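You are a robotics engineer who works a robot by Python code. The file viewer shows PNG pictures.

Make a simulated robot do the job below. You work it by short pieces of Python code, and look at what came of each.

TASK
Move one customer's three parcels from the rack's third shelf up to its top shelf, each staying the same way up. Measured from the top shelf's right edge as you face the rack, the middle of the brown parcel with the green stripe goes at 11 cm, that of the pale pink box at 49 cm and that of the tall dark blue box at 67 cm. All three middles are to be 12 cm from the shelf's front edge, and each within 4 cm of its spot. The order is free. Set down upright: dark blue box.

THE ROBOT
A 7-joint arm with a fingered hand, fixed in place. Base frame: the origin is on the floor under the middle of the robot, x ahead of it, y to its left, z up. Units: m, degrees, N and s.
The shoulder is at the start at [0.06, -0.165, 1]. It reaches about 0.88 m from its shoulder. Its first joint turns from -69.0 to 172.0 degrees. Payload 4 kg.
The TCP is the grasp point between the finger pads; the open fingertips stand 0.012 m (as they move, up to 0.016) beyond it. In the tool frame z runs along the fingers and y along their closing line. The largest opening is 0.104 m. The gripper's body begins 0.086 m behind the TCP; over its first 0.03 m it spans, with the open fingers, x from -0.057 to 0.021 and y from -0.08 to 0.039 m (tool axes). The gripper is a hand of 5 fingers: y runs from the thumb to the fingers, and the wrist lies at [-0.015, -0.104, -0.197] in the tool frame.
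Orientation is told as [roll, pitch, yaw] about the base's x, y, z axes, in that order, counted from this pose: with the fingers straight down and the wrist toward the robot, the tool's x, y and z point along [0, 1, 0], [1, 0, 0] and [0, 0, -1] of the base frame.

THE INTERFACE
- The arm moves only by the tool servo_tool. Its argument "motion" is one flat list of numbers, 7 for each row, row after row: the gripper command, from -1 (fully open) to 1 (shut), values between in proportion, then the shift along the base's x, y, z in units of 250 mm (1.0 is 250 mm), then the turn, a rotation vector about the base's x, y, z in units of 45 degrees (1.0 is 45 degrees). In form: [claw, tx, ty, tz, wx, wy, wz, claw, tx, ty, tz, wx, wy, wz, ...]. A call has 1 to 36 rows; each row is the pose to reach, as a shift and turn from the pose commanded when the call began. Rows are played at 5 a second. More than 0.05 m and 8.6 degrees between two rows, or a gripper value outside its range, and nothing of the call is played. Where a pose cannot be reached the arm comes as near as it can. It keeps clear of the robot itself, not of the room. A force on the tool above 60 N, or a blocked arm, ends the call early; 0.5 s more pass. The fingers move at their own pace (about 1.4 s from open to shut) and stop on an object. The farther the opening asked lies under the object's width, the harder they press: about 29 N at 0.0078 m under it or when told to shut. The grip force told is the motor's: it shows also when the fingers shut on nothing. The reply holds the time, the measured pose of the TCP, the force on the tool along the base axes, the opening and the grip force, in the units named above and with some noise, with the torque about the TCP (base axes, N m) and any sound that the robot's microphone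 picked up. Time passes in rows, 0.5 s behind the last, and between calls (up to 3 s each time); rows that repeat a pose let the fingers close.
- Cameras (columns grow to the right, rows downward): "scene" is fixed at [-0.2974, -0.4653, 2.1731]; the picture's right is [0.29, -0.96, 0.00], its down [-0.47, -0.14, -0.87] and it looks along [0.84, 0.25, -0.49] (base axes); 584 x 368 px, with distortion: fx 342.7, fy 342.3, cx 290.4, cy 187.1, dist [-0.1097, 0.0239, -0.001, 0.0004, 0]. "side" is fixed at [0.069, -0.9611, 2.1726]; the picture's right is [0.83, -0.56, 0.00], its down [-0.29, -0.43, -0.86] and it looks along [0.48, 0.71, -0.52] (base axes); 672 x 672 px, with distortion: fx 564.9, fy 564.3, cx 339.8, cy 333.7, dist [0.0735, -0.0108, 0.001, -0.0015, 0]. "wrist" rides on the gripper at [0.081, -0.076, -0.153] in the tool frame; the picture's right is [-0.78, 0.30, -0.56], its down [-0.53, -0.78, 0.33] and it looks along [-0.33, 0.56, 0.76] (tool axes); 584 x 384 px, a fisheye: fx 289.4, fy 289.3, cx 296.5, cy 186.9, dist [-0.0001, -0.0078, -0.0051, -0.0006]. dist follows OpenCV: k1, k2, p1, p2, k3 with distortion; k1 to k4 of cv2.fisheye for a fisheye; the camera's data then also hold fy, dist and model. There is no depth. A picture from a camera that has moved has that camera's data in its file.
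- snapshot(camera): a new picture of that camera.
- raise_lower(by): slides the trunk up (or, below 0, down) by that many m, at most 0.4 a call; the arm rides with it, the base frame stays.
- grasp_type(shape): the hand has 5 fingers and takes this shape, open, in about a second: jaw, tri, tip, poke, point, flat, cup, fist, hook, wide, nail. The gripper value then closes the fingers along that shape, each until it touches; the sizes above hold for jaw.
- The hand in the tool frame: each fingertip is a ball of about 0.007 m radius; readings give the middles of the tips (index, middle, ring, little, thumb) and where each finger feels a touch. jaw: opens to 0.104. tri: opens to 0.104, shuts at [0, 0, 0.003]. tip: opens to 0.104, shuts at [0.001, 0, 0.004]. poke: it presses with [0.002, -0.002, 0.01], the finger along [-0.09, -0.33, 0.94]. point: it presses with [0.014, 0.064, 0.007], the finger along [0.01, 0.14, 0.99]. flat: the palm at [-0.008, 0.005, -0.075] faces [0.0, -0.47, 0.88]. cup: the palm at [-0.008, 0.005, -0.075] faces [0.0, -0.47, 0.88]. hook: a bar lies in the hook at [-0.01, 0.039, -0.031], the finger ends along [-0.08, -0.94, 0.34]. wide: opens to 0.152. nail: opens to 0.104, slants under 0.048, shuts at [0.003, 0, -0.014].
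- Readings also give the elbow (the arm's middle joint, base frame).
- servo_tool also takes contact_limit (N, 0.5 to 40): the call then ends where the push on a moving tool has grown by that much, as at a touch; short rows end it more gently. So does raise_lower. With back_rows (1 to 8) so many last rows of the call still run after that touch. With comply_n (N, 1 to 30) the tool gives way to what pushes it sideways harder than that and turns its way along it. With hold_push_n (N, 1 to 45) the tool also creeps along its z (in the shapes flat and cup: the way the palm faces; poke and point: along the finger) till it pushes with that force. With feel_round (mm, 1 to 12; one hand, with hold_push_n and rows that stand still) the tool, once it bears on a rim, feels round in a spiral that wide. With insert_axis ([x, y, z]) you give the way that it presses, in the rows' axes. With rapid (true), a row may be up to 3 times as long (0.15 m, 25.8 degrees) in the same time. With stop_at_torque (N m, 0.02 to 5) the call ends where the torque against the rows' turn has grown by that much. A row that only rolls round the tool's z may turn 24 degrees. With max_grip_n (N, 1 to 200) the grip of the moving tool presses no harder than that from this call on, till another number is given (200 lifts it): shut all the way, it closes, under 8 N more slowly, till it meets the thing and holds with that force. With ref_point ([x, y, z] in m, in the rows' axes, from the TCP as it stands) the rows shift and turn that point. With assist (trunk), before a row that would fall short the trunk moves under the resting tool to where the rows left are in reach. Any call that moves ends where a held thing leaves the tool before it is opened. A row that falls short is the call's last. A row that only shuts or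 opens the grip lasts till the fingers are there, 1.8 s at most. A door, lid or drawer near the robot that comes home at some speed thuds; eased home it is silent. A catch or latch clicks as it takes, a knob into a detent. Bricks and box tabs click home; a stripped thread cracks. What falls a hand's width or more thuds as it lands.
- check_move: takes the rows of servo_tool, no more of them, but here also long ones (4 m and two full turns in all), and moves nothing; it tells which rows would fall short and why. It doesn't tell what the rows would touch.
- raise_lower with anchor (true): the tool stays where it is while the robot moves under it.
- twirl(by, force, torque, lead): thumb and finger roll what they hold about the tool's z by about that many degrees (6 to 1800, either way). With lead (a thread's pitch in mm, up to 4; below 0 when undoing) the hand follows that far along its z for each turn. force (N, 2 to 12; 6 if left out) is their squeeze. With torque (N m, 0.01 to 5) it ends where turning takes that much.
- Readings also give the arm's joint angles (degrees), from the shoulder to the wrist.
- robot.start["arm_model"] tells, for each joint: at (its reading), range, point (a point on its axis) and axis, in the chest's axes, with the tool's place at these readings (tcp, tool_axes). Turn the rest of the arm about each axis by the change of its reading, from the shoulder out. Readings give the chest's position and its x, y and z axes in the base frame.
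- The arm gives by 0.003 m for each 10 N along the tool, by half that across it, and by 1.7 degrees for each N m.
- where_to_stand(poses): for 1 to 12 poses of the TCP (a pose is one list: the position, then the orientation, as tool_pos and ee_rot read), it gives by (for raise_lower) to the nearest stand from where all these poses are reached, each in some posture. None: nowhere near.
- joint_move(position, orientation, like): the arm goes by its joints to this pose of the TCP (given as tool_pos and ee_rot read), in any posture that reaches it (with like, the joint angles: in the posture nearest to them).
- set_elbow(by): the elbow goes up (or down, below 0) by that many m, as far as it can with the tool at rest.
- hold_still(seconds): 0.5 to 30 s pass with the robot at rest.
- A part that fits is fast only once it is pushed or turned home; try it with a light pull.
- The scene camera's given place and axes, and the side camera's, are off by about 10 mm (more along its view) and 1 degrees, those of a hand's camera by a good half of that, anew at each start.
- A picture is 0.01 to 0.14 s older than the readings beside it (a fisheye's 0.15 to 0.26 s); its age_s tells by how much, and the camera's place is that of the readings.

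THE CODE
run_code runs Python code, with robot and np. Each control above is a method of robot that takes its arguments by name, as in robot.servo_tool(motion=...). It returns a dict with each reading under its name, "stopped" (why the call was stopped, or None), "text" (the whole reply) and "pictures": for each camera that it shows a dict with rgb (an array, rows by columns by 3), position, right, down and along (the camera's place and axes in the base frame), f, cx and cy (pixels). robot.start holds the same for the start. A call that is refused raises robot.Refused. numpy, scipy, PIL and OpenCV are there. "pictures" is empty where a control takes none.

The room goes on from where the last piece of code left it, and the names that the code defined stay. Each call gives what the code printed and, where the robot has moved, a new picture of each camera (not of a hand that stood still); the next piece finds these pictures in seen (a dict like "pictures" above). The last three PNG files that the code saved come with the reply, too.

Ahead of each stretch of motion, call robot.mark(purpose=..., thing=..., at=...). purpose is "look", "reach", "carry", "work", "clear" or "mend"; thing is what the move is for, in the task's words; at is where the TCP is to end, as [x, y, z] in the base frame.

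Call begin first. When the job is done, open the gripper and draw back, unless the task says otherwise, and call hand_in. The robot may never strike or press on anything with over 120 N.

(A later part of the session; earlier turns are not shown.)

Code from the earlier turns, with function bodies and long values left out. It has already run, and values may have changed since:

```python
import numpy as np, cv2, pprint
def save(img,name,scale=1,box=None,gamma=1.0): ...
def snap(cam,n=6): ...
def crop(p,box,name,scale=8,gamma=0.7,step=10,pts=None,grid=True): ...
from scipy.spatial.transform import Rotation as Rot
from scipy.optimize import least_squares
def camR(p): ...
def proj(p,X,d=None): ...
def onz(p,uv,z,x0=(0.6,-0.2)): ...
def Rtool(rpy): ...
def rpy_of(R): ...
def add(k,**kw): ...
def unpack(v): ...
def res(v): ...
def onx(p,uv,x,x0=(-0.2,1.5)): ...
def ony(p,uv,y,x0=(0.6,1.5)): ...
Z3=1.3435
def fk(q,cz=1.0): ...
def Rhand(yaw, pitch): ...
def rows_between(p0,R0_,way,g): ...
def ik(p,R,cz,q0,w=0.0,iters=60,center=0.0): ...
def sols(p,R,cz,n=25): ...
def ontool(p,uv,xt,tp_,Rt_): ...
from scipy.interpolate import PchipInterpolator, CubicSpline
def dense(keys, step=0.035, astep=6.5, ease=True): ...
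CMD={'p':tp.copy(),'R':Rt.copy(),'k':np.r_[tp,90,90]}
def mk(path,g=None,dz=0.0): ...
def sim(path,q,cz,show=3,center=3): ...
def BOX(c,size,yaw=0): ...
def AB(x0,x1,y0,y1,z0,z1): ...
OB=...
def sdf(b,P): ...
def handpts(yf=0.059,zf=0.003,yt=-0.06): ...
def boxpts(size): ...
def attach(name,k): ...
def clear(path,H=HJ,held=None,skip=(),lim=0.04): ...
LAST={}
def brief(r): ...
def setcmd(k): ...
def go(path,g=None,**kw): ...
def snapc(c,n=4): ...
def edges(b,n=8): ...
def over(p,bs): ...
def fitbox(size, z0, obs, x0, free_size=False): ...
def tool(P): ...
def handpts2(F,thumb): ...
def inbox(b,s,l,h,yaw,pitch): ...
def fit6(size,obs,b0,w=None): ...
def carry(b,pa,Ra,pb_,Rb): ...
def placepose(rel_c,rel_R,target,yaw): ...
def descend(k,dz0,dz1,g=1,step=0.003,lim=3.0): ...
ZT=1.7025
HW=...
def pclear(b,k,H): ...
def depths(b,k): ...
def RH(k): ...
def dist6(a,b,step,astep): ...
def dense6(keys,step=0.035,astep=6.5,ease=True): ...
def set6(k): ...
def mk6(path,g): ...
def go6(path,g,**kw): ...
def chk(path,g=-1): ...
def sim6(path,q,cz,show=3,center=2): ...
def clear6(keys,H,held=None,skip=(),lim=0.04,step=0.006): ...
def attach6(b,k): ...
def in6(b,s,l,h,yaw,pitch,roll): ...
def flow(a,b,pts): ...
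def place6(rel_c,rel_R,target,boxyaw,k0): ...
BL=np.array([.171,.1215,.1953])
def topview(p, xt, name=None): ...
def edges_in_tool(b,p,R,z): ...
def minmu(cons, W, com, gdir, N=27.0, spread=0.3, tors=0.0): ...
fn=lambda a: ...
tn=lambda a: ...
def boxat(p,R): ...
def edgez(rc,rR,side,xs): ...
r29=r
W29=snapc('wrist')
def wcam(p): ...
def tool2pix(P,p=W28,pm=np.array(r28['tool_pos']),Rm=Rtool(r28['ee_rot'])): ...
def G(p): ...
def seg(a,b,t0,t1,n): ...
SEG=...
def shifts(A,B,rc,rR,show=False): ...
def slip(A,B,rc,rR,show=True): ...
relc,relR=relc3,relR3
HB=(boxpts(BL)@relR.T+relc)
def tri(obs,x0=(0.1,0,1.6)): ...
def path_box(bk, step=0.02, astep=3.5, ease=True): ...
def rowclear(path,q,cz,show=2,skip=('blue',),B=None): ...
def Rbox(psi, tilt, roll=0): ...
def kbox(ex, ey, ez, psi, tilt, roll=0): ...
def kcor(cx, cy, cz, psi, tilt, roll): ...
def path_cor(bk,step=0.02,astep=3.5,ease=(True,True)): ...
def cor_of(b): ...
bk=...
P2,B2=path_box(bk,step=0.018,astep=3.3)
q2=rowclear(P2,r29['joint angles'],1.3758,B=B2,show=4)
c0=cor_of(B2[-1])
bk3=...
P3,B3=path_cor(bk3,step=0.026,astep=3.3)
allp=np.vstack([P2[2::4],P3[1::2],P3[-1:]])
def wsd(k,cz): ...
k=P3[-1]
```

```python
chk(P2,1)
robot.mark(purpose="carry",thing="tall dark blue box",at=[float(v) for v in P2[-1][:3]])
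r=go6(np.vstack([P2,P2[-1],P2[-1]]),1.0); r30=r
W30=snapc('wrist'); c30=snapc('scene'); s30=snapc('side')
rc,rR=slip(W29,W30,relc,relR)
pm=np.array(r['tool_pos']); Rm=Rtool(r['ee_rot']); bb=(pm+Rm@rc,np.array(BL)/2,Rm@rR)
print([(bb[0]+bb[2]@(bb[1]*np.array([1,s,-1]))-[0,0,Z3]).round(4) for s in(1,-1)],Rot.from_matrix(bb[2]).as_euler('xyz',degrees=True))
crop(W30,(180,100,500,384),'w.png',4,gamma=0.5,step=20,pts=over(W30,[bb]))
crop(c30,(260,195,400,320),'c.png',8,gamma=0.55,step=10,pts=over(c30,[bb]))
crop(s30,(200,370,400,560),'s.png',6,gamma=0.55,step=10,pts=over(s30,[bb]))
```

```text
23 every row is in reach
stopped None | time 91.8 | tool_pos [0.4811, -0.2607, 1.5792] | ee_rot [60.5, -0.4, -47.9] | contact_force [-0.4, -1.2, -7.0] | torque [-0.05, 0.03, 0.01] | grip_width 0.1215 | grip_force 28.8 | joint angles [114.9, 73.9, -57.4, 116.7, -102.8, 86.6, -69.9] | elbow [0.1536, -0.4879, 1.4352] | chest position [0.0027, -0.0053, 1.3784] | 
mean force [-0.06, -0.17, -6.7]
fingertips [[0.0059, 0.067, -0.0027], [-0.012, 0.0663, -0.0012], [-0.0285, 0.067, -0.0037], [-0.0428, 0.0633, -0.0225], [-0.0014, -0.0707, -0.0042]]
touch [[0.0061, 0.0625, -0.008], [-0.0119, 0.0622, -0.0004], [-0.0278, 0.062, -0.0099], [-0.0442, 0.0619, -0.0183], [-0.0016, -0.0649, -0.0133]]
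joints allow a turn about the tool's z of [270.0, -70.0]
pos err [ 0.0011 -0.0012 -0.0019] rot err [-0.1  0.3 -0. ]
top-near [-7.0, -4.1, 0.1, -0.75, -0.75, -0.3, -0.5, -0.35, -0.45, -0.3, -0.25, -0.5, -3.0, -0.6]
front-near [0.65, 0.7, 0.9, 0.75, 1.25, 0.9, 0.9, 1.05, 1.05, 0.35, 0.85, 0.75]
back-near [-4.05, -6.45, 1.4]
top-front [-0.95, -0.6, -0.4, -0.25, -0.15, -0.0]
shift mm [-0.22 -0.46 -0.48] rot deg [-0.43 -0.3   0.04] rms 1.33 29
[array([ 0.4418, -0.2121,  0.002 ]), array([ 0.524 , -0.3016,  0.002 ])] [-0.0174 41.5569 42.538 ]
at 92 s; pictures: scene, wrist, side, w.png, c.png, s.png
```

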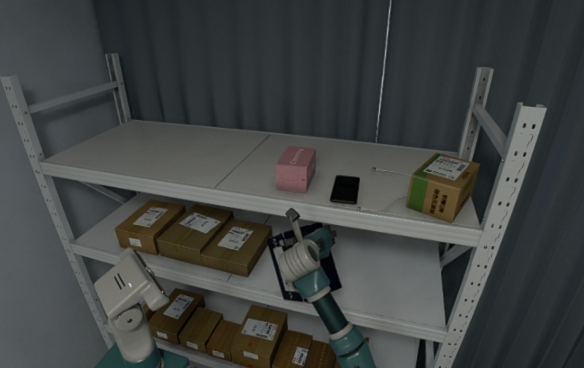

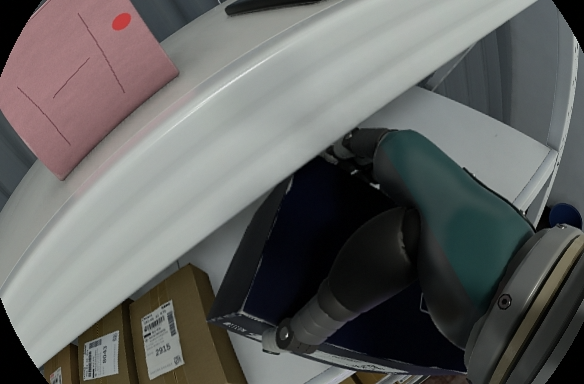

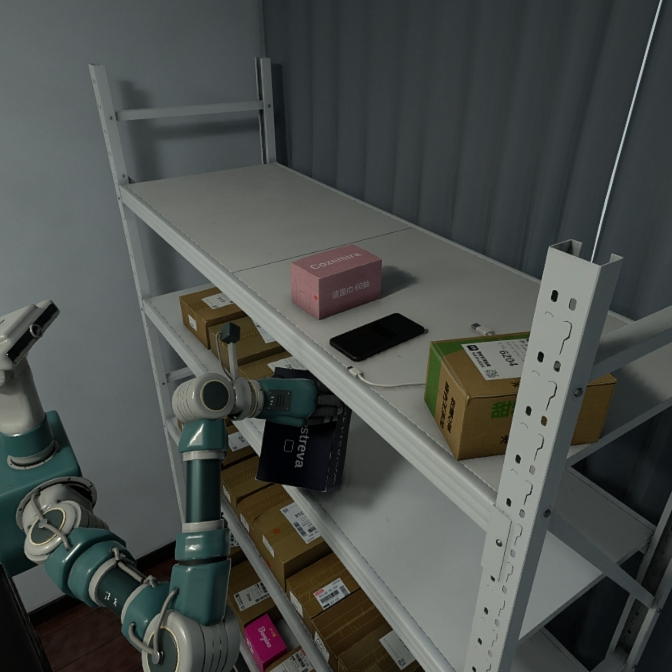

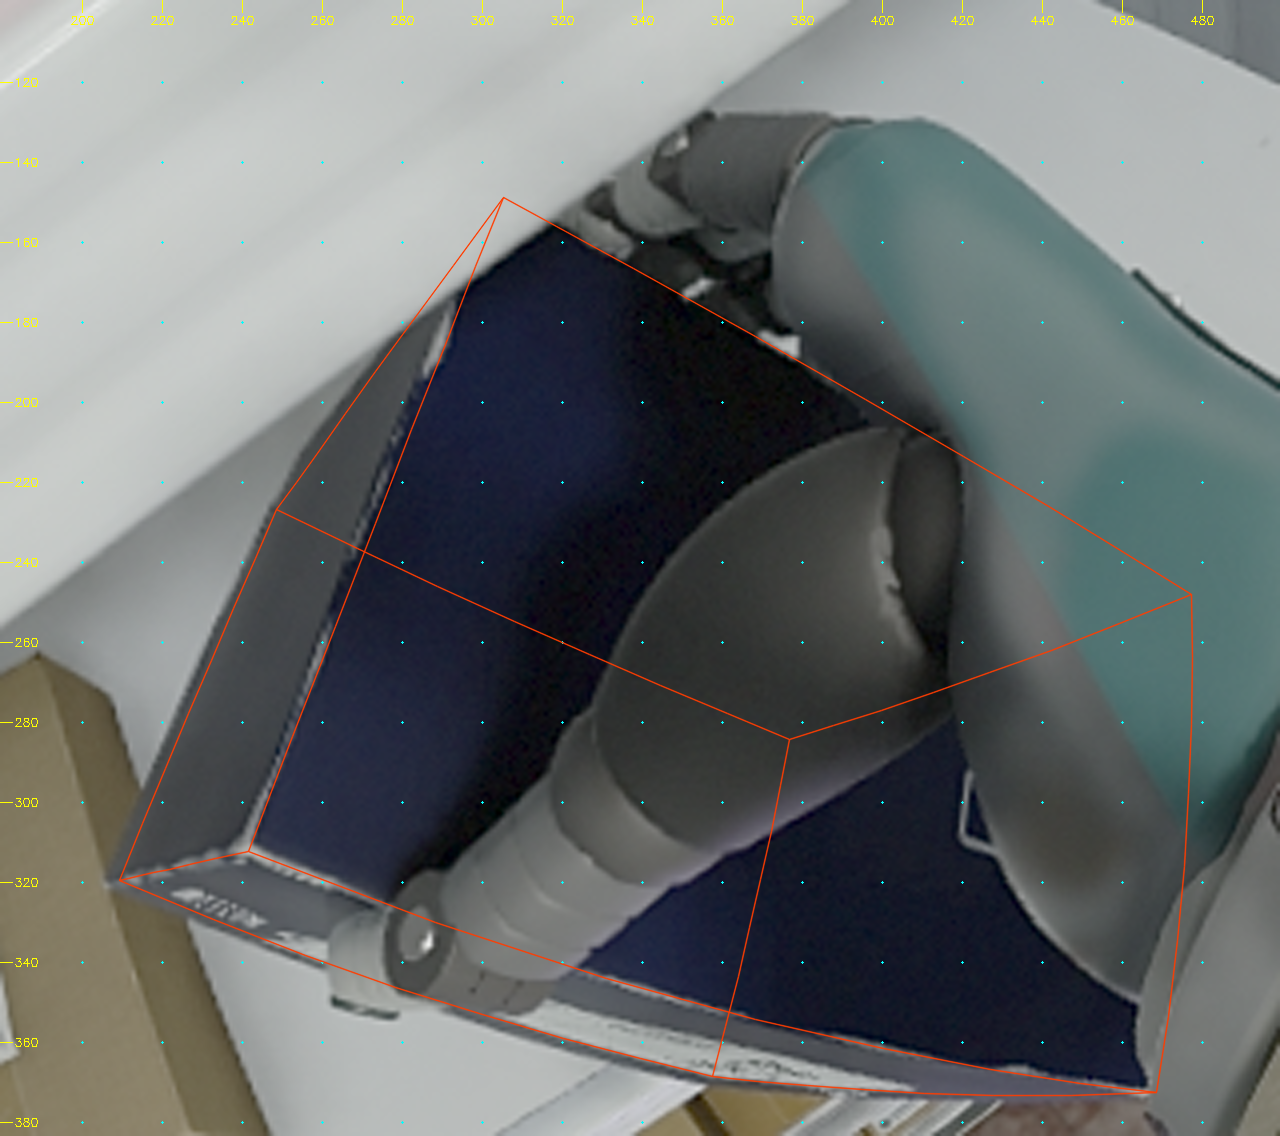

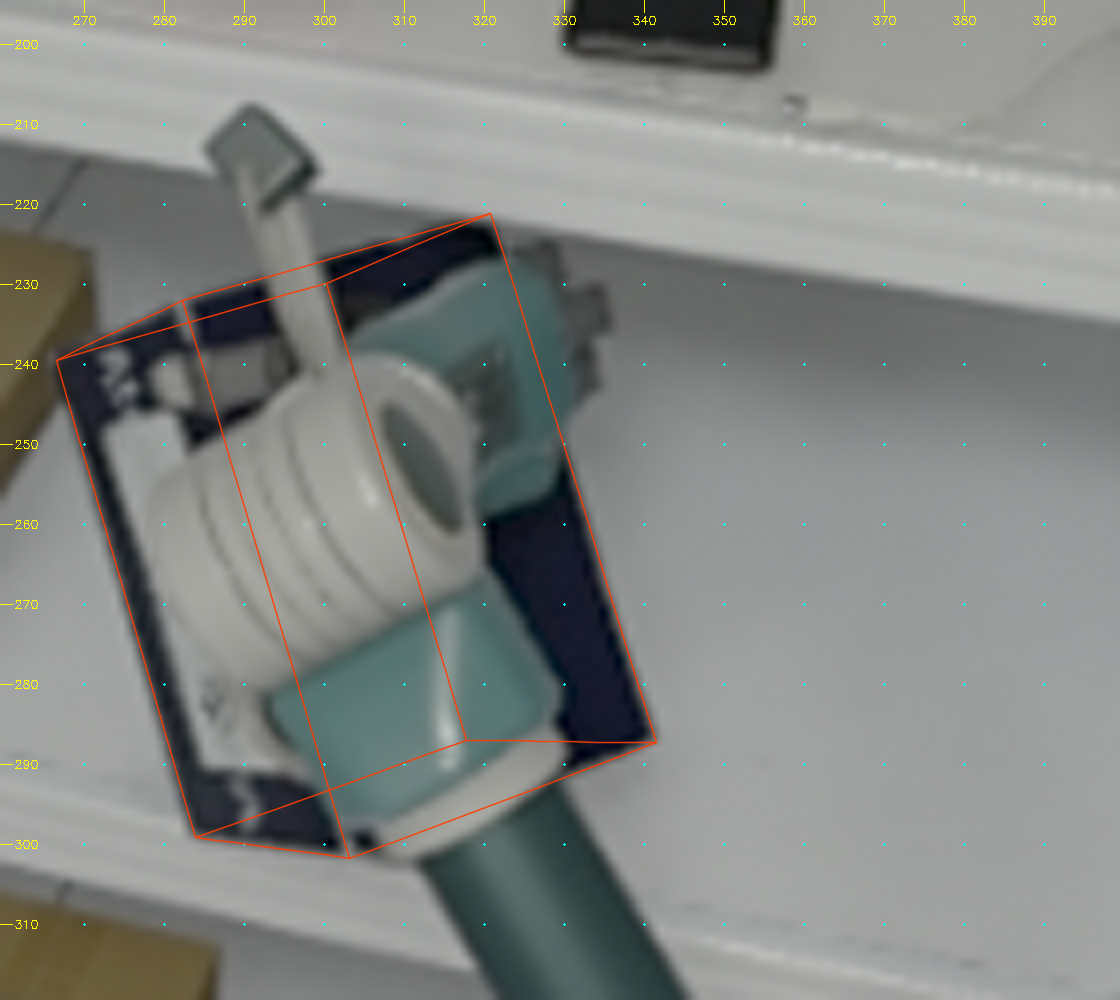

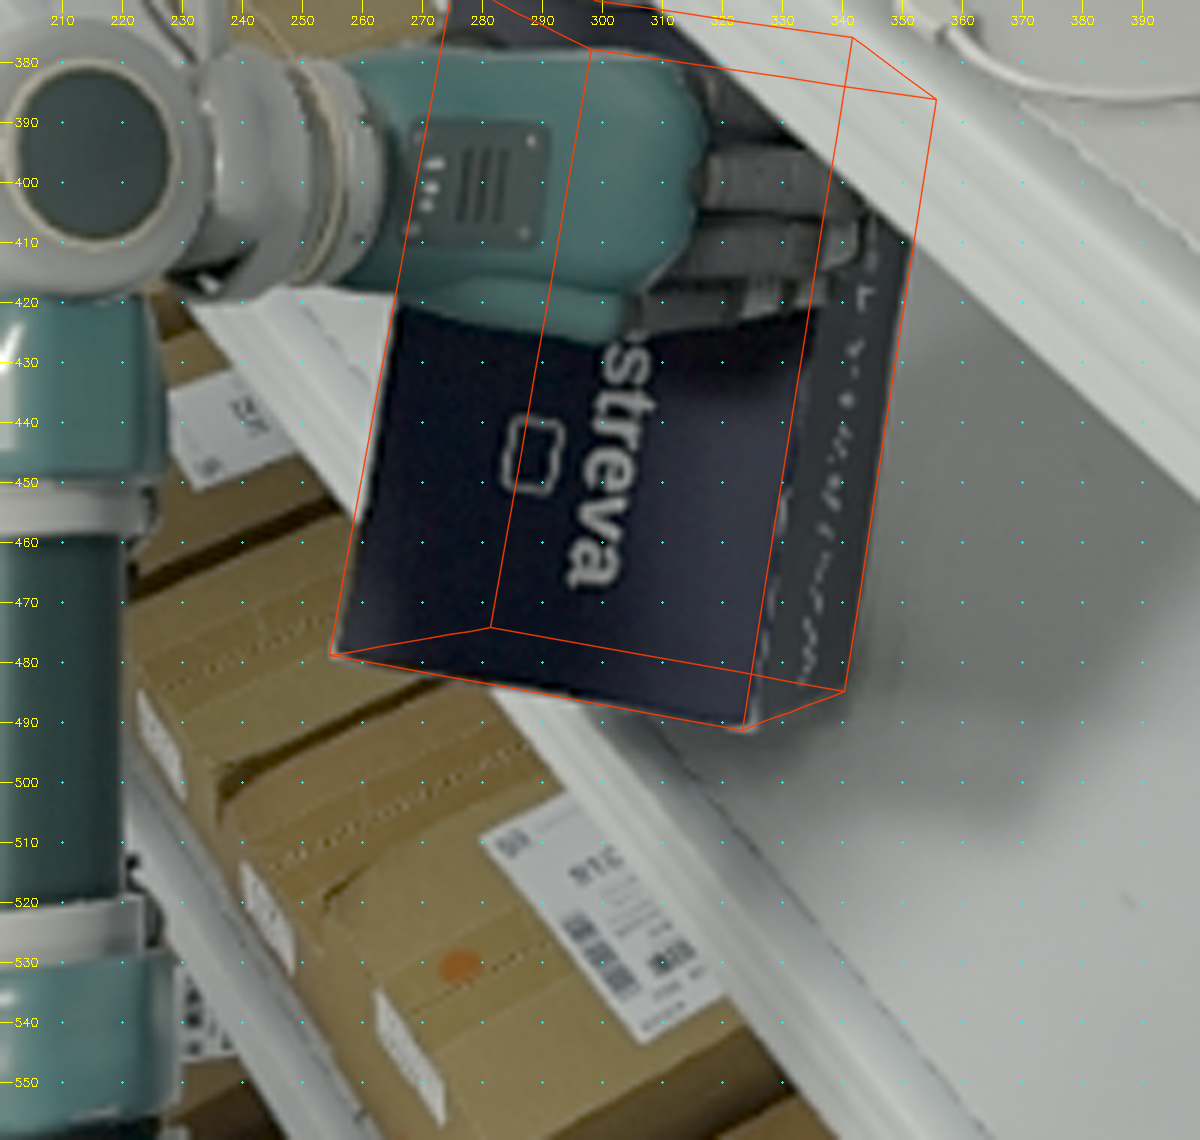

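```python
r=robot.hold_still(seconds=1.5); print(r['text']); LAST['r']=r; r31=r
W31=snapc('wrist')
SEG['top-near']=seg([-1,-1,1],[-1,1,1],0.3,0.9,12); SEG['back-near']=seg([-1,-1,1],[-1,-1,-1],0.27,0.42,3)
_=slip(W30,W31,relc,relR)
```

```text
time: 93.3
tool_pos: [0.4813, -0.2605, 1.5791]
ee_rot: [60.5, -0.4, -47.9]
contact_force: [-0.3, 0.2, -7.6]
mean force: [0.1, -0.07, -7.4]
torque: [-0.03, 0.02, -0.02]
grip_width: 0.1234
grip_force: 28.9
shape: wide
fingertips: [[0.0059, 0.067, -0.0027], [-0.012, 0.0663, -0.0012], [-0.0279, 0.0654, -0.0031], [-0.0442, 0.0629, -0.0236], [0.001, -0.0711, -0.0038]]
touch: [[0.0061, 0.0621, -0.0089], [-0.0109, 0.061, -0.0008], [-0.0277, 0.0609, -0.0086], [-0.0451, 0.0623, -0.0195], [0.0006, -0.0645, -0.013]]
joint angles: [114.9, 73.9, -57.4, 116.7, -102.8, 86.6, -69.9]
elbow: [0.1536, -0.4879, 1.4352]
trunk travel left (down, up): [-0.871, 0.039]
chest position: [0.0027, -0.0052, 1.3784]
chest axes: [[1.0, 0.0, -0.0021], [0.0, 1.0, 0.004], [0.0021, -0.004, 1.0]]
top-near [0.35, 0.25, 0.15, 0.35, 0.25, 0.2, 0.35, 0.15, 0.25, 0.2, 0.35, 0.25]
front-near [0.7, 0.6, -0.0, -0.0, -0.2, -0.2, -0.45, -0.6, -0.45, 0.25, -1.1, -0.65]
back-near [-0.2, -0.7, -0.8]
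top-front [-0.95, -1.55, -2.1, -2.3, -2.55, -2.55]
shift mm [-0.17 -0.19  0.33] rot deg [-0.03 -1.72 -0.14] rms 0.19 33
at 93 s; pictures: scene, wrist, side
```

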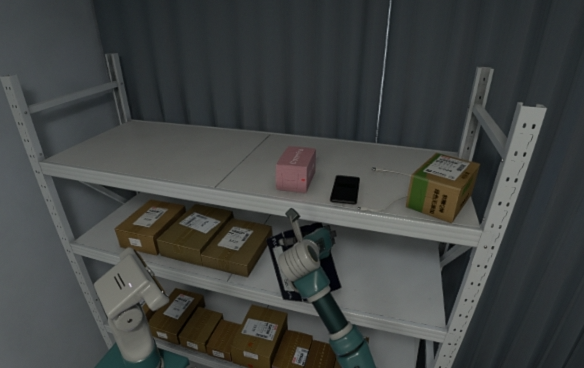

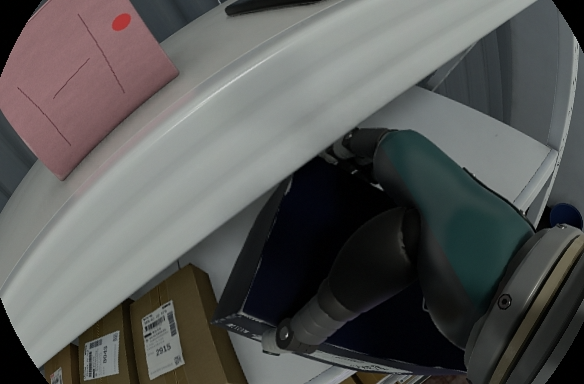

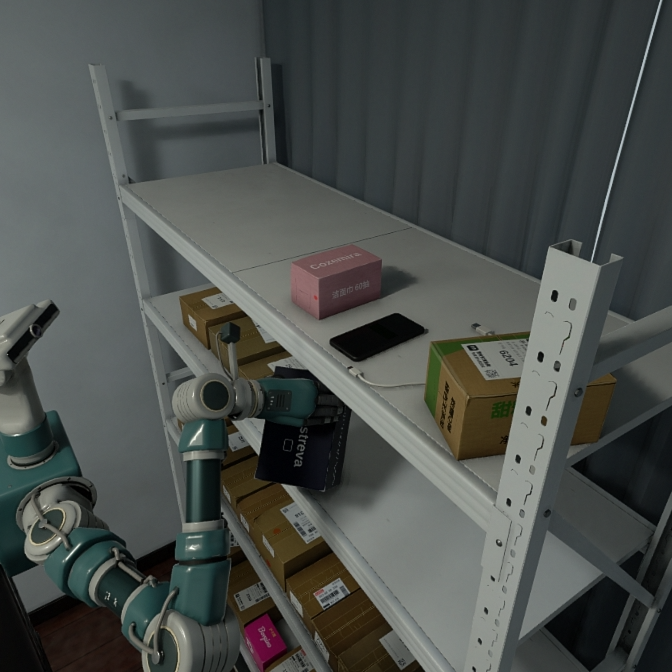

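```python
c31=snapc('scene'); s31=snapc('side')
pm=np.array(r31['tool_pos']); Rm=Rtool(r31['ee_rot'])
rc,rR=slip(W30,W31,relc,relR,show=False); bb=(pm+Rm@rc,np.array(BL)/2,Rm@rR)
crop(W31,(180,100,500,384),'w.png',4,gamma=0.5,step=20,pts=over(W31,[bb]))
crop(c31,(260,195,400,320),'c.png',8,gamma=0.55,step=10,pts=over(c31,[bb]))
crop(s31,(200,370,400,560),'s.png',6,gamma=0.55,step=10,pts=over(s31,[bb]))
print([(bb[0]+bb[2]@(bb[1]*np.array([1,s,-1]))-[0,0,Z3]).round(4) for s in(1,-1)],Rot.from_matrix(bb[2]).as_euler('xyz',degrees=True))
```

```text
shift mm [-0.17 -0.19  0.33] rot deg [-0.03 -1.72 -0.14] rms 0.19 33
[array([ 0.4379, -0.2156,  0.0012]), array([ 0.5207, -0.3045,  0.0011])] [ 0.0761 42.9727 43.0282]
at 93 s; pictures: w.png, c.png, s.png
```

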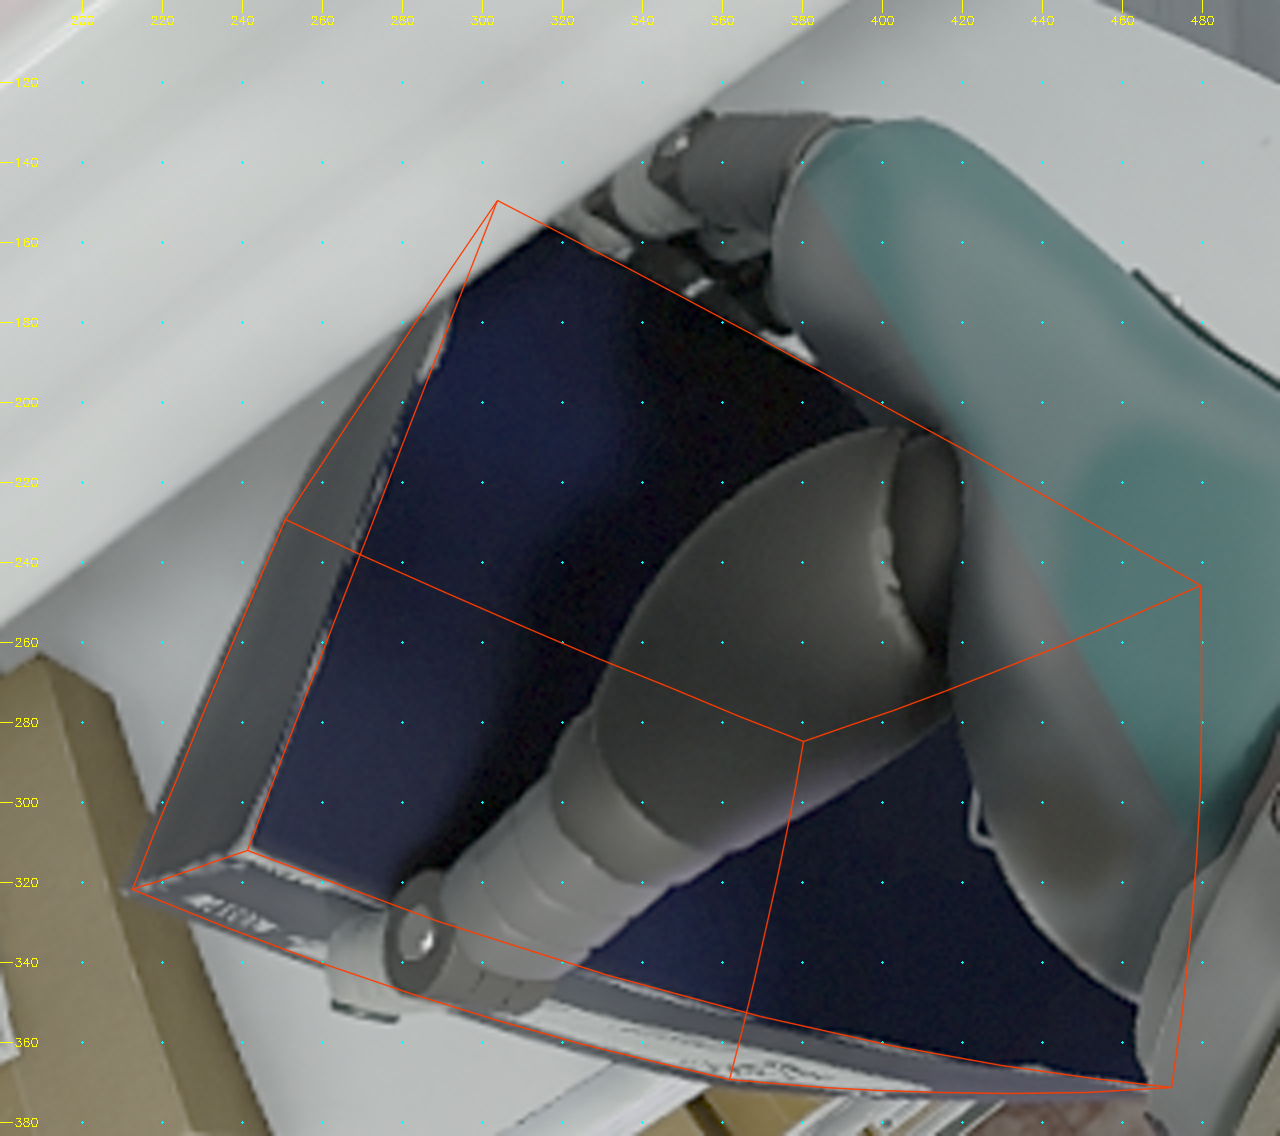

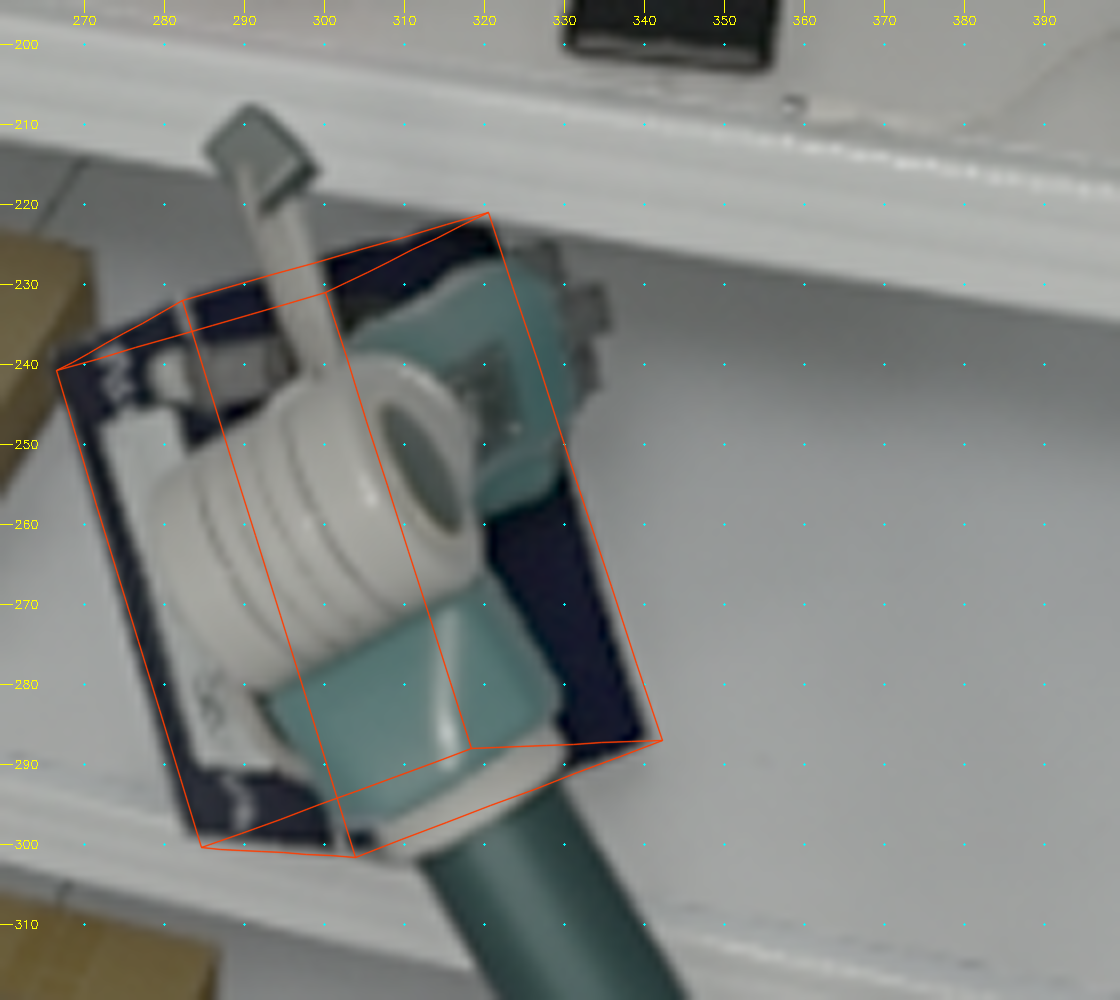

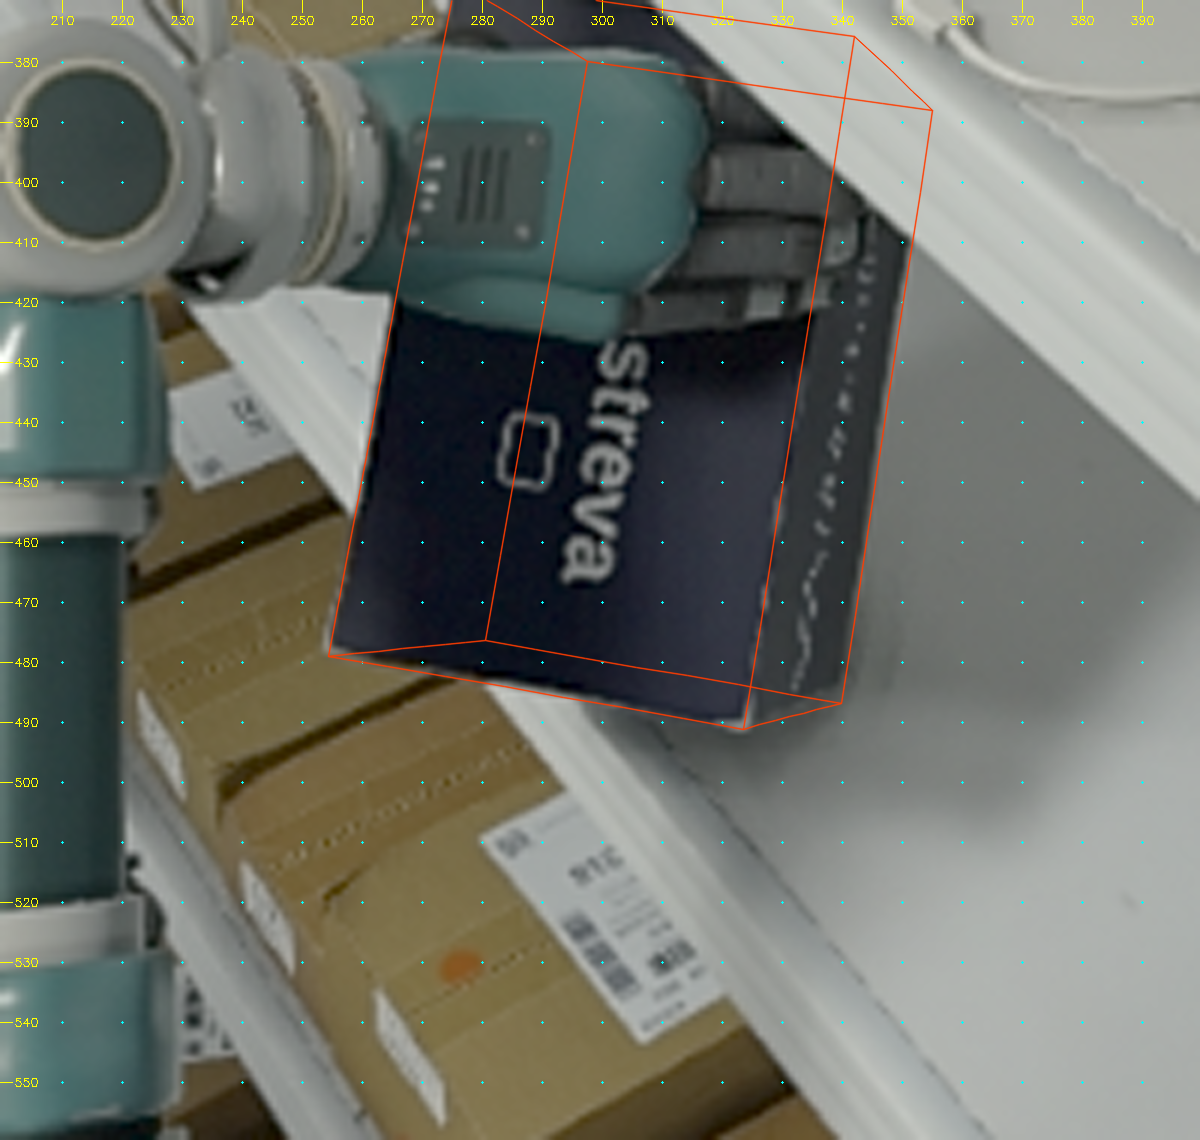

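```python
relc,relR=rc,rR; HB=(boxpts(BL)@relR.T+relc)
def cor_now(p,R):
    b=boxat(p,R); c=b[0]+b[2]@(b[1]*np.array([1,1,-1])); a=Rot.from_matrix(b[2]).as_euler('ZXY',degrees=True); return np.r_[c,a[0],a[2],-a[1]]
c0=cor_now(CMD['p'],CMD['R']); print(c0,kcor(*c0)-CMD['k'])
bk3=[c0,(0.395,-0.226,Z3+0.0075,45,47.5,2),(0.33,-0.248,Z3+0.017,51,51,6),(0.278,-0.258,Z3+0.07,58,51.5,10),(0.262,-0.243,Z3+0.18,65,51.5,14),(0.272,-0.19,ZT-0.085,70,51,17.5),(0.295,-0.135,ZT-0.018,72.5,51,20)]
P3,B3=path_cor(bk3,step=0.026,astep=3.0); print(len(P3)); q3=rowclear(P3,r31['joint angles'],1.3784,B=B3,show=1); chk(P3,1)
kk=np.vstack([CMD['k'],CMD['k'],P3,P3[-1]]); print('acc',(np.linalg.norm(np.diff(kk[:,:3],2,axis=0),axis=1)/0.04).round(2))
```

```text
[ 0.4377 -0.2144  1.3466 43.0261 42.7179  0.1072] [ 0.  0. -0.  0.  0.  0.]
24
0 [ 0.433 -0.216  1.347 43.172 43.393  0.296] [ 0.477 -0.258  1.582 41.863 29.912] [ 115.   74.  -57.  116. -102.   87.  -71.] ws 0.383 el [ 0.15 -0.49  1.43] {'b-shelf3': 0.004, 'h-topbeam': 0.011, 'h-top': 0.015} 
1 [ 0.421 -0.219  1.348 43.602 44.839  0.756] [ 0.469 -0.255  1.583 41.985 31.345] [ 116.   74.  -57.  117. -101.   89.  -72.] ws 0.382 el [ 0.15 -0.49  1.44] {'b-shelf3': 0.005, 'h-topbeam': 0.01, 'h-top': 0.014} 
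2 [ 0.402 -0.224  1.35  44.571 46.892  1.634] [ 0.454 -0.251  1.586 42.312 33.368] [ 118.   73.  -56.  117. -100.   92.  -73.] ws 0.379 el [ 0.15 -0.49  1.44] {'b-shelf3': 0.009, 'h-topbeam': 0.015, 'h-top': 0.018} 
3 [ 0.379 -0.231  1.353 46.156 48.645  2.88 ] [ 0.432 -0.249  1.589 42.924 35.058] [119.  74. -55. 118. -97.  94. -75.] ws 0.374 el [ 0.15 -0.49  1.44] {'b-shelf3': 0.014, 'h-topbeam': 0.014, 'h-top': 0.019} 
4 [ 0.356 -0.24   1.355 48.257 50.036  4.284] [ 0.409 -0.247  1.592 43.865 36.349] [121.  75. -53. 119. -93.  96. -78.] ws 0.369 el [ 0.14 -0.49  1.44] {'b-shelf3': 0.021, 'h-topbeam': 0.018, 'b-topbeam': 0.035, 'h-top': 0.021} 
5 [ 0.334 -0.247  1.359 50.579 50.927  5.741] [ 0.385 -0.246  1.597 44.969 37.107] [123.  76. -52. 120. -90.  97. -80.] ws 0.364 el [ 0.13 -0.49  1.44] {'b-shelf3': 0.034, 'h-topbeam': 0.023, 'b-topbeam': 0.031, 'h-top': 0.028} 
6 [ 0.315 -0.251  1.368 52.747 51.199  7.042] [ 0.362 -0.244  1.606 46.103 37.237] [125.  77. -50. 120. -87.  99. -82.] ws 0.365 el [ 0.13 -0.49  1.44] {'h-topbeam': 0.028, 'h-top': 0.032} 
7 [ 0.298 -0.255  1.382 54.708 51.369  8.158] [ 0.342 -0.243  1.62  47.184 37.266] [128.  76. -48. 118. -84. 101. -83.] ws 0.372 el [ 0.13 -0.49  1.45] {} 
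8 [ 0.285 -0.257  1.399 56.603 51.473  9.214] [ 0.325 -0.241  1.638 48.257 37.222] [130.  74. -46. 116. -82. 104. -85.] ws 0.384 el [ 0.13 -0.49  1.46] {} 
9 [ 0.276 -0.258  1.42  58.542 51.5   10.308] [ 0.312 -0.238  1.659 49.369 37.082] [133.  71. -45. 113. -82. 106. -86.] ws 0.400 el [ 0.14 -0.48  1.47] {} 
10 [ 0.271 -0.256  1.442 60.223 51.5   11.247] [ 0.302 -0.233  1.681 50.352 36.927] [136.  67. -45. 109. -82. 108. -87.] ws 0.418 el [ 0.15 -0.47  1.49] {} 
11 [ 0.267 -0.254  1.465 61.671 51.5   12.048] [ 0.295 -0.228  1.704 51.209 36.785] [138.  64. -45. 104. -82. 110. -89.] ws 0.437 el [ 0.16 -0.46  1.51] {'box-arm': 0.037} 
12 [ 0.264 -0.25   1.488 63.002 51.5   12.798] [ 0.289 -0.222  1.727 51.991 36.646] [141.  60. -45. 100. -83. 111. -90.] ws 0.456 el [ 0.16 -0.45  1.53] {'box-arm': 0.031} 
13 [ 0.262 -0.246  1.511 64.297 51.5   13.562] [ 0.283 -0.216  1.751 52.73  36.496] [144.  57. -45.  95. -84. 113. -92.] ws 0.476 el [ 0.17 -0.44  1.55] {'box-arm': 0.025} 
14 [ 0.262 -0.24   1.534 65.619 51.483 14.396] [ 0.279 -0.208  1.774 53.456 36.309] [146.  53. -46.  90. -86. 113. -94.] ws 0.495 el [ 0.17 -0.43  1.57] {'box-arm': 0.021} 
15 [ 0.264 -0.23   1.556 66.87  51.368 15.211] [ 0.277 -0.197  1.796 54.173 36.025] [148.  49. -46.  86. -87. 113. -96.] ws 0.512 el [ 0.17 -0.41  1.58] {'box-arm': 0.02} 
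16 [ 0.266 -0.218  1.577 68.016 51.208 15.988] [ 0.275 -0.184  1.817 54.839 35.701] [150.  46. -47.  81. -88. 113. -97.] ws 0.527 el [ 0.17 -0.4   1.6 ] {'box-arm': 0.02} 
17 [ 0.269 -0.204  1.597 69.055 51.066 16.74 ] [ 0.274 -0.17   1.837 55.418 35.393] [152.  42. -48.  77. -90. 112. -99.] ws 0.542 el [ 0.17 -0.38  1.62] {'box-arm': 0.021} 
18 [ 0.272 -0.19   1.617 69.983 51.    17.485] [ 0.274 -0.155  1.857 55.864 35.154] [ 154.   39.  -48.   72.  -91.  111. -100.] ws 0.558 el [ 0.17 -0.36  1.63] {'box-arm': 0.022} 
19 [ 0.276 -0.176  1.637 70.809 51.    18.219] [ 0.275 -0.14   1.877 56.192 34.971] [ 156.   35.  -49.   67.  -93.  110. -102.] ws 0.573 el [ 0.16 -0.35  1.65] {'box-arm': 0.025} 
20 [ 0.283 -0.161  1.656 71.539 51.    18.918] [ 0.278 -0.124  1.895 56.45  34.792] [ 158.   31.  -50.   61.  -94.  109. -105.] ws 0.588 el [ 0.16 -0.33  1.66] {'box-arm': 0.029} 
21 [ 0.289 -0.148  1.671 72.073 51.    19.486] [ 0.281 -0.11   1.91  56.605 34.643] [ 159.   28.  -51.   56.  -95.  108. -107.] ws 0.601 el [ 0.16 -0.31  1.67] {'box-arm': 0.033} 
22 [ 0.293 -0.139  1.68  72.375 51.    19.841] [ 0.284 -0.101  1.92  56.671 34.547] [ 160.   26.  -51.   53.  -96.  107. -108.] ws 0.609 el [ 0.15 -0.3   1.68] {'box-arm': 0.037} 
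23 [ 0.295 -0.135  1.684 72.5   51.    20.   ] [ 0.285 -0.096  1.924 56.691 34.504] [ 161.   25.  -52.   51.  -96.  106. -109.] ws 0.612 el [ 0.15 -0.29  1.68] {'box-arm': 0.038} 
24 every row is in reach
acc [0.09 0.12 0.18 0.16 0.05 0.04 0.12 0.15 0.11 0.14 0.1  0.05 0.04 0.03 0.04 0.1  0.07 0.04 0.02 0.04 0.06 0.1  0.19 0.18 0.15]
at 93 s; pictures: scene, wrist, side
```

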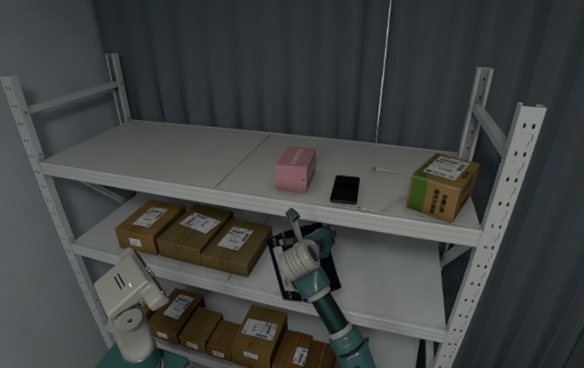

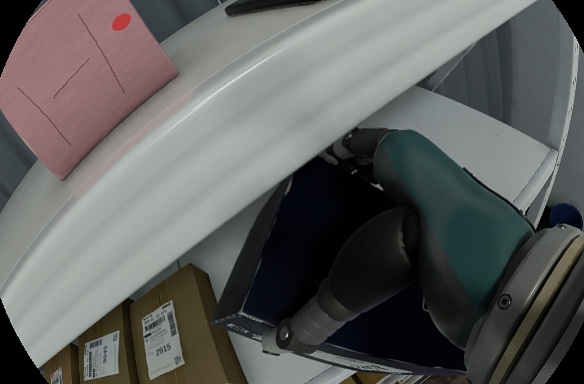

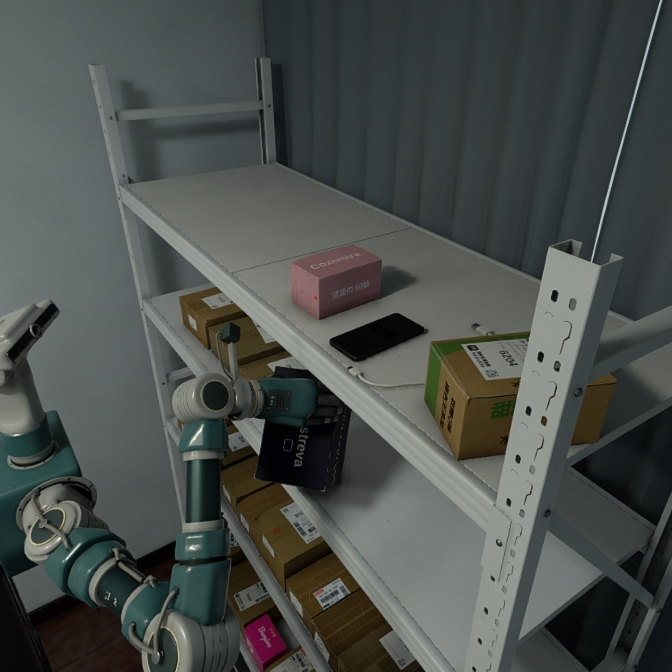

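```python
def summary(P,q,cz):
    m=dict(arm=9,j6=0,beam=9,hand=9,head=9)
    for k in P:
        q,e=ik(k[:3],RH(k),cz,q,center=0); pts=fk(q,cz)[2]; R=RH(k)
        A=np.vstack([np.linspace(pts[1],pts[3],10),np.linspace(pts[3],pts[5],10)])
        m['arm']=min(m['arm'],sdf(boxat(k[:3],R),A).min()-0.055); m['j6']=max(m['j6'],q[5])
        m['beam']=min(m['beam'],sdf(OB['topbeam'],HB@R.T+k[:3]).min()); m['hand']=min(m['hand'],(sdf(OB['topbeam'],HW[:,:3]@R.T+k[:3])-HW[:,3]).min())
        m['head']=min(m['head'],(sdf(OB['head'],HW[:,:3]@R.T+k[:3])-HW[:,3]).min(),sdf(OB['head'],A).min()-0.055)
    print(len(P),{k:round(float(v),3) for k,v in m.items()},q.round(0))
for name,bk in {
 'A':[c0,(0.395,-0.226,Z3+0.0075,45,47.5,2),(0.33,-0.248,Z3+0.017,51,51,7),(0.275,-0.258,Z3+0.07,58,51,13),(0.262,-0.243,Z3+0.18,65,50.5,18),(0.275,-0.19,ZT-0.085,70,50,20),(0.298,-0.135,ZT-0.018,72.5,50,21)],
 'B':[c0,(0.395,-0.226,Z3+0.0075,45,47.5,2),(0.33,-0.248,Z3+0.017,52,51,7),(0.28,-0.258,Z3+0.07,63,51,13),(0.272,-0.243,Z3+0.18,73,50.5,18),(0.285,-0.19,ZT-0.085,76,50,20),(0.305,-0.135,ZT-0.018,76,50,21)],
 'C':[c0,(0.395,-0.222,Z3+0.0075,45,47.5,2),(0.33,-0.235,Z3+0.017,50,51,7),(0.275,-0.235,Z3+0.07,56,51,13),(0.262,-0.205,Z3+0.18,62,50.5,18),(0.275,-0.15,ZT-0.085,67,50,20),(0.298,-0.11,ZT-0.018,71,50,21)],
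 'D':[c0,(0.395,-0.228,Z3+0.0075,45,47.5,2),(0.33,-0.255,Z3+0.017,51,51,7),(0.275,-0.28,Z3+0.07,58,51,13),(0.262,-0.28,Z3+0.18,65,50.5,18),(0.275,-0.23,ZT-0.085,70,50,20),(0.298,-0.16,ZT-0.018,72.5,50,21)]}.items():
    P,B=path_cor(bk,step=0.026,astep=3.0); print(name,end=' '); summary(P,r31['joint angles'],1.3784); globals()['P3'+name]=P; globals()['B3'+name]=B
```

```text
A 24 {'arm': 0.024, 'j6': 111.988, 'beam': 0.031, 'hand': 0.01, 'head': 0.071} [ 160.   26.  -51.   54.  -96.  106. -108.]
B 25 {'arm': 0.034, 'j6': 107.44, 'beam': 0.03, 'hand': 0.01, 'head': 0.074} [ 159.   27.  -51.   53.  -93.  104. -110.]
C 24 {'arm': 0.032, 'j6': 112.949, 'beam': 0.031, 'hand': 0.01, 'head': 0.059} [ 160.   23.  -52.   54.  -98.  105. -105.]
D 24 {'arm': 0.015, 'j6': 113.01, 'beam': 0.031, 'hand': 0.01, 'head': 0.077} [ 160.   28.  -50.   52.  -97.  107. -111.]
at 93 s; pictures: none, as the robot has not moved
```

```python
bk=[c0,(0.395,-0.224,Z3+0.0075,45,47.5,2),(0.33,-0.241,Z3+0.017,52,51,7),(0.28,-0.246,Z3+0.07,62,51,13),(0.271,-0.224,Z3+0.18,72,50.5,18),(0.285,-0.17,ZT-0.085,76,50,20),(0.305,-0.12,ZT-0.018,76,50,21)]
P3,B3=path_cor(bk,step=0.026,astep=3.0); summary(P3,r31['joint angles'],1.3784)
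t=robot.check_move(motion=mk6(P3,1))['text'].split('\n')[0]; print(t)
if t.startswith('every row'):
    robot.mark(purpose="carry",thing="tall dark blue box",at=[float(v) for v in P3[-1][:3]])
    r=go6(P3,1.0); r32=r
    W32=snapc('wrist'); c32=snapc('scene'); s32=snapc('side')
    rc,rR=slip(W31,W32,relc,relR)
    pm=np.array(r['tool_pos']); Rm=Rtool(r['ee_rot']); bb=(pm+Rm@rc,np.array(BL)/2,Rm@rR)
    print(cor_now(pm,Rm), r['text'])
    crop(W32,(180,100,500,384),'w.png',4,gamma=0.5,step=20,pts=over(W32,[bb]))
    crop(c32,(110,60,330,290),'c.png',5,gamma=0.55,step=10,pts=over(c32,[bb]))
    crop(s32,(20,80,320,400),'s.png',4,gamma=0.55,step=20,pts=over(s32,[bb]))
```

```text
24 {'arm': 0.037, 'j6': 107.147, 'beam': 0.031, 'hand': 0.01, 'head': 0.069} [ 159.   25.  -51.   53.  -93.  103. -108.]
every row is in reach
stopped None | time 98.6 | tool_pos [0.2877, -0.0871, 1.9245] | ee_rot [53.9, -21.3, -15.1] | contact_force [0.2, 0.4, -6.1] | torque [0.06, 0.23, 0.03] | grip_width 0.1228 | grip_force 29.1 | joint angles [159.9, 24.4, -51.6, 51.6, -93.6, 103.3, -108.6] | elbow [0.1567, -0.2896, 1.676] | chest position [0.0017, -0.0042, 1.3751] | 
fingertips [[0.0055, 0.0673, -0.0038], [-0.0109, 0.0659, -0.0004], [-0.0285, 0.0656, -0.0039], [-0.0447, 0.0605, -0.021], [0.0006, -0.0713, -0.0045]]
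touch [[0.0062, 0.0618, -0.0086], [-0.011, 0.0606, -0.0014], [-0.0277, 0.0607, -0.009], [-0.046, 0.06, -0.0175], [-0.0004, -0.0629, -0.0141]]
joints allow a turn about the tool's z of [20.0, -60.0]
pos err [-0.     -0.0022  0.0006] rot err [ 0.2  0.2 -0.2]
top-near [-0.3, -0.4, -3.0, -0.45, -0.15, -0.1, -0.35, 0.4, 0.05, 0.2, 0.1, 0.25]
front-near [-0.45, -0.1, 1.3, 1.3, 1.4, 1.85, 2.4, 3.05, 1.25, 2.7, 2.6, 3.0]
back-near [1.65, 2.75, 2.65]
top-front [1.95, 2.9, 3.85, 4.4, 4.9, 5.2]
shift mm [ 0.38 -0.26 -0.27] rot deg [0.27 3.31 0.61] rms 0.32 29
[ 0.3039 -0.1215  1.685  75.7749 49.884  20.7444] time: 98.6
tool_pos: [0.2877, -0.0871, 1.9245]
ee_rot: [53.9, -21.3, -15.1]
contact_force: [0.2, 0.4, -6.1]
torque: [0.06, 0.23, 0.03]
grip_width: 0.1228
grip_force: 29.1
shape: wide
fingertips: [[0.0055, 0.0673, -0.0038], [-0.0109, 0.0659, -0.0004], [-0.0285, 0.0656, -0.0039], [-0.0447, 0.0605, -0.021], [0.0006, -0.0713, -0.0045]]
touch: [[0.0062, 0.0618, -0.0086], [-0.011, 0.0606, -0.0014], [-0.0277, 0.0607, -0.009], [-0.046, 0.06, -0.0175], [-0.0004, -0.0629, -0.0141]]
joint angles: [159.9, 24.4, -51.6, 51.6, -93.6, 103.3, -108.6]
elbow: [0.1567, -0.2896, 1.676]
joints allow a turn about the tool's z of: [20.0, -60.0]
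trunk travel left (down, up): [-0.871, 0.039]
chest position: [0.0017, -0.0042, 1.3751]
chest axes: [[1.0, 0.0, -0.0013], [0.0, 1.0, 0.0026], [0.0013, -0.0026, 1.0]]
at 99 s; pictures: scene, wrist, side, w.png, c.png, s.png
```

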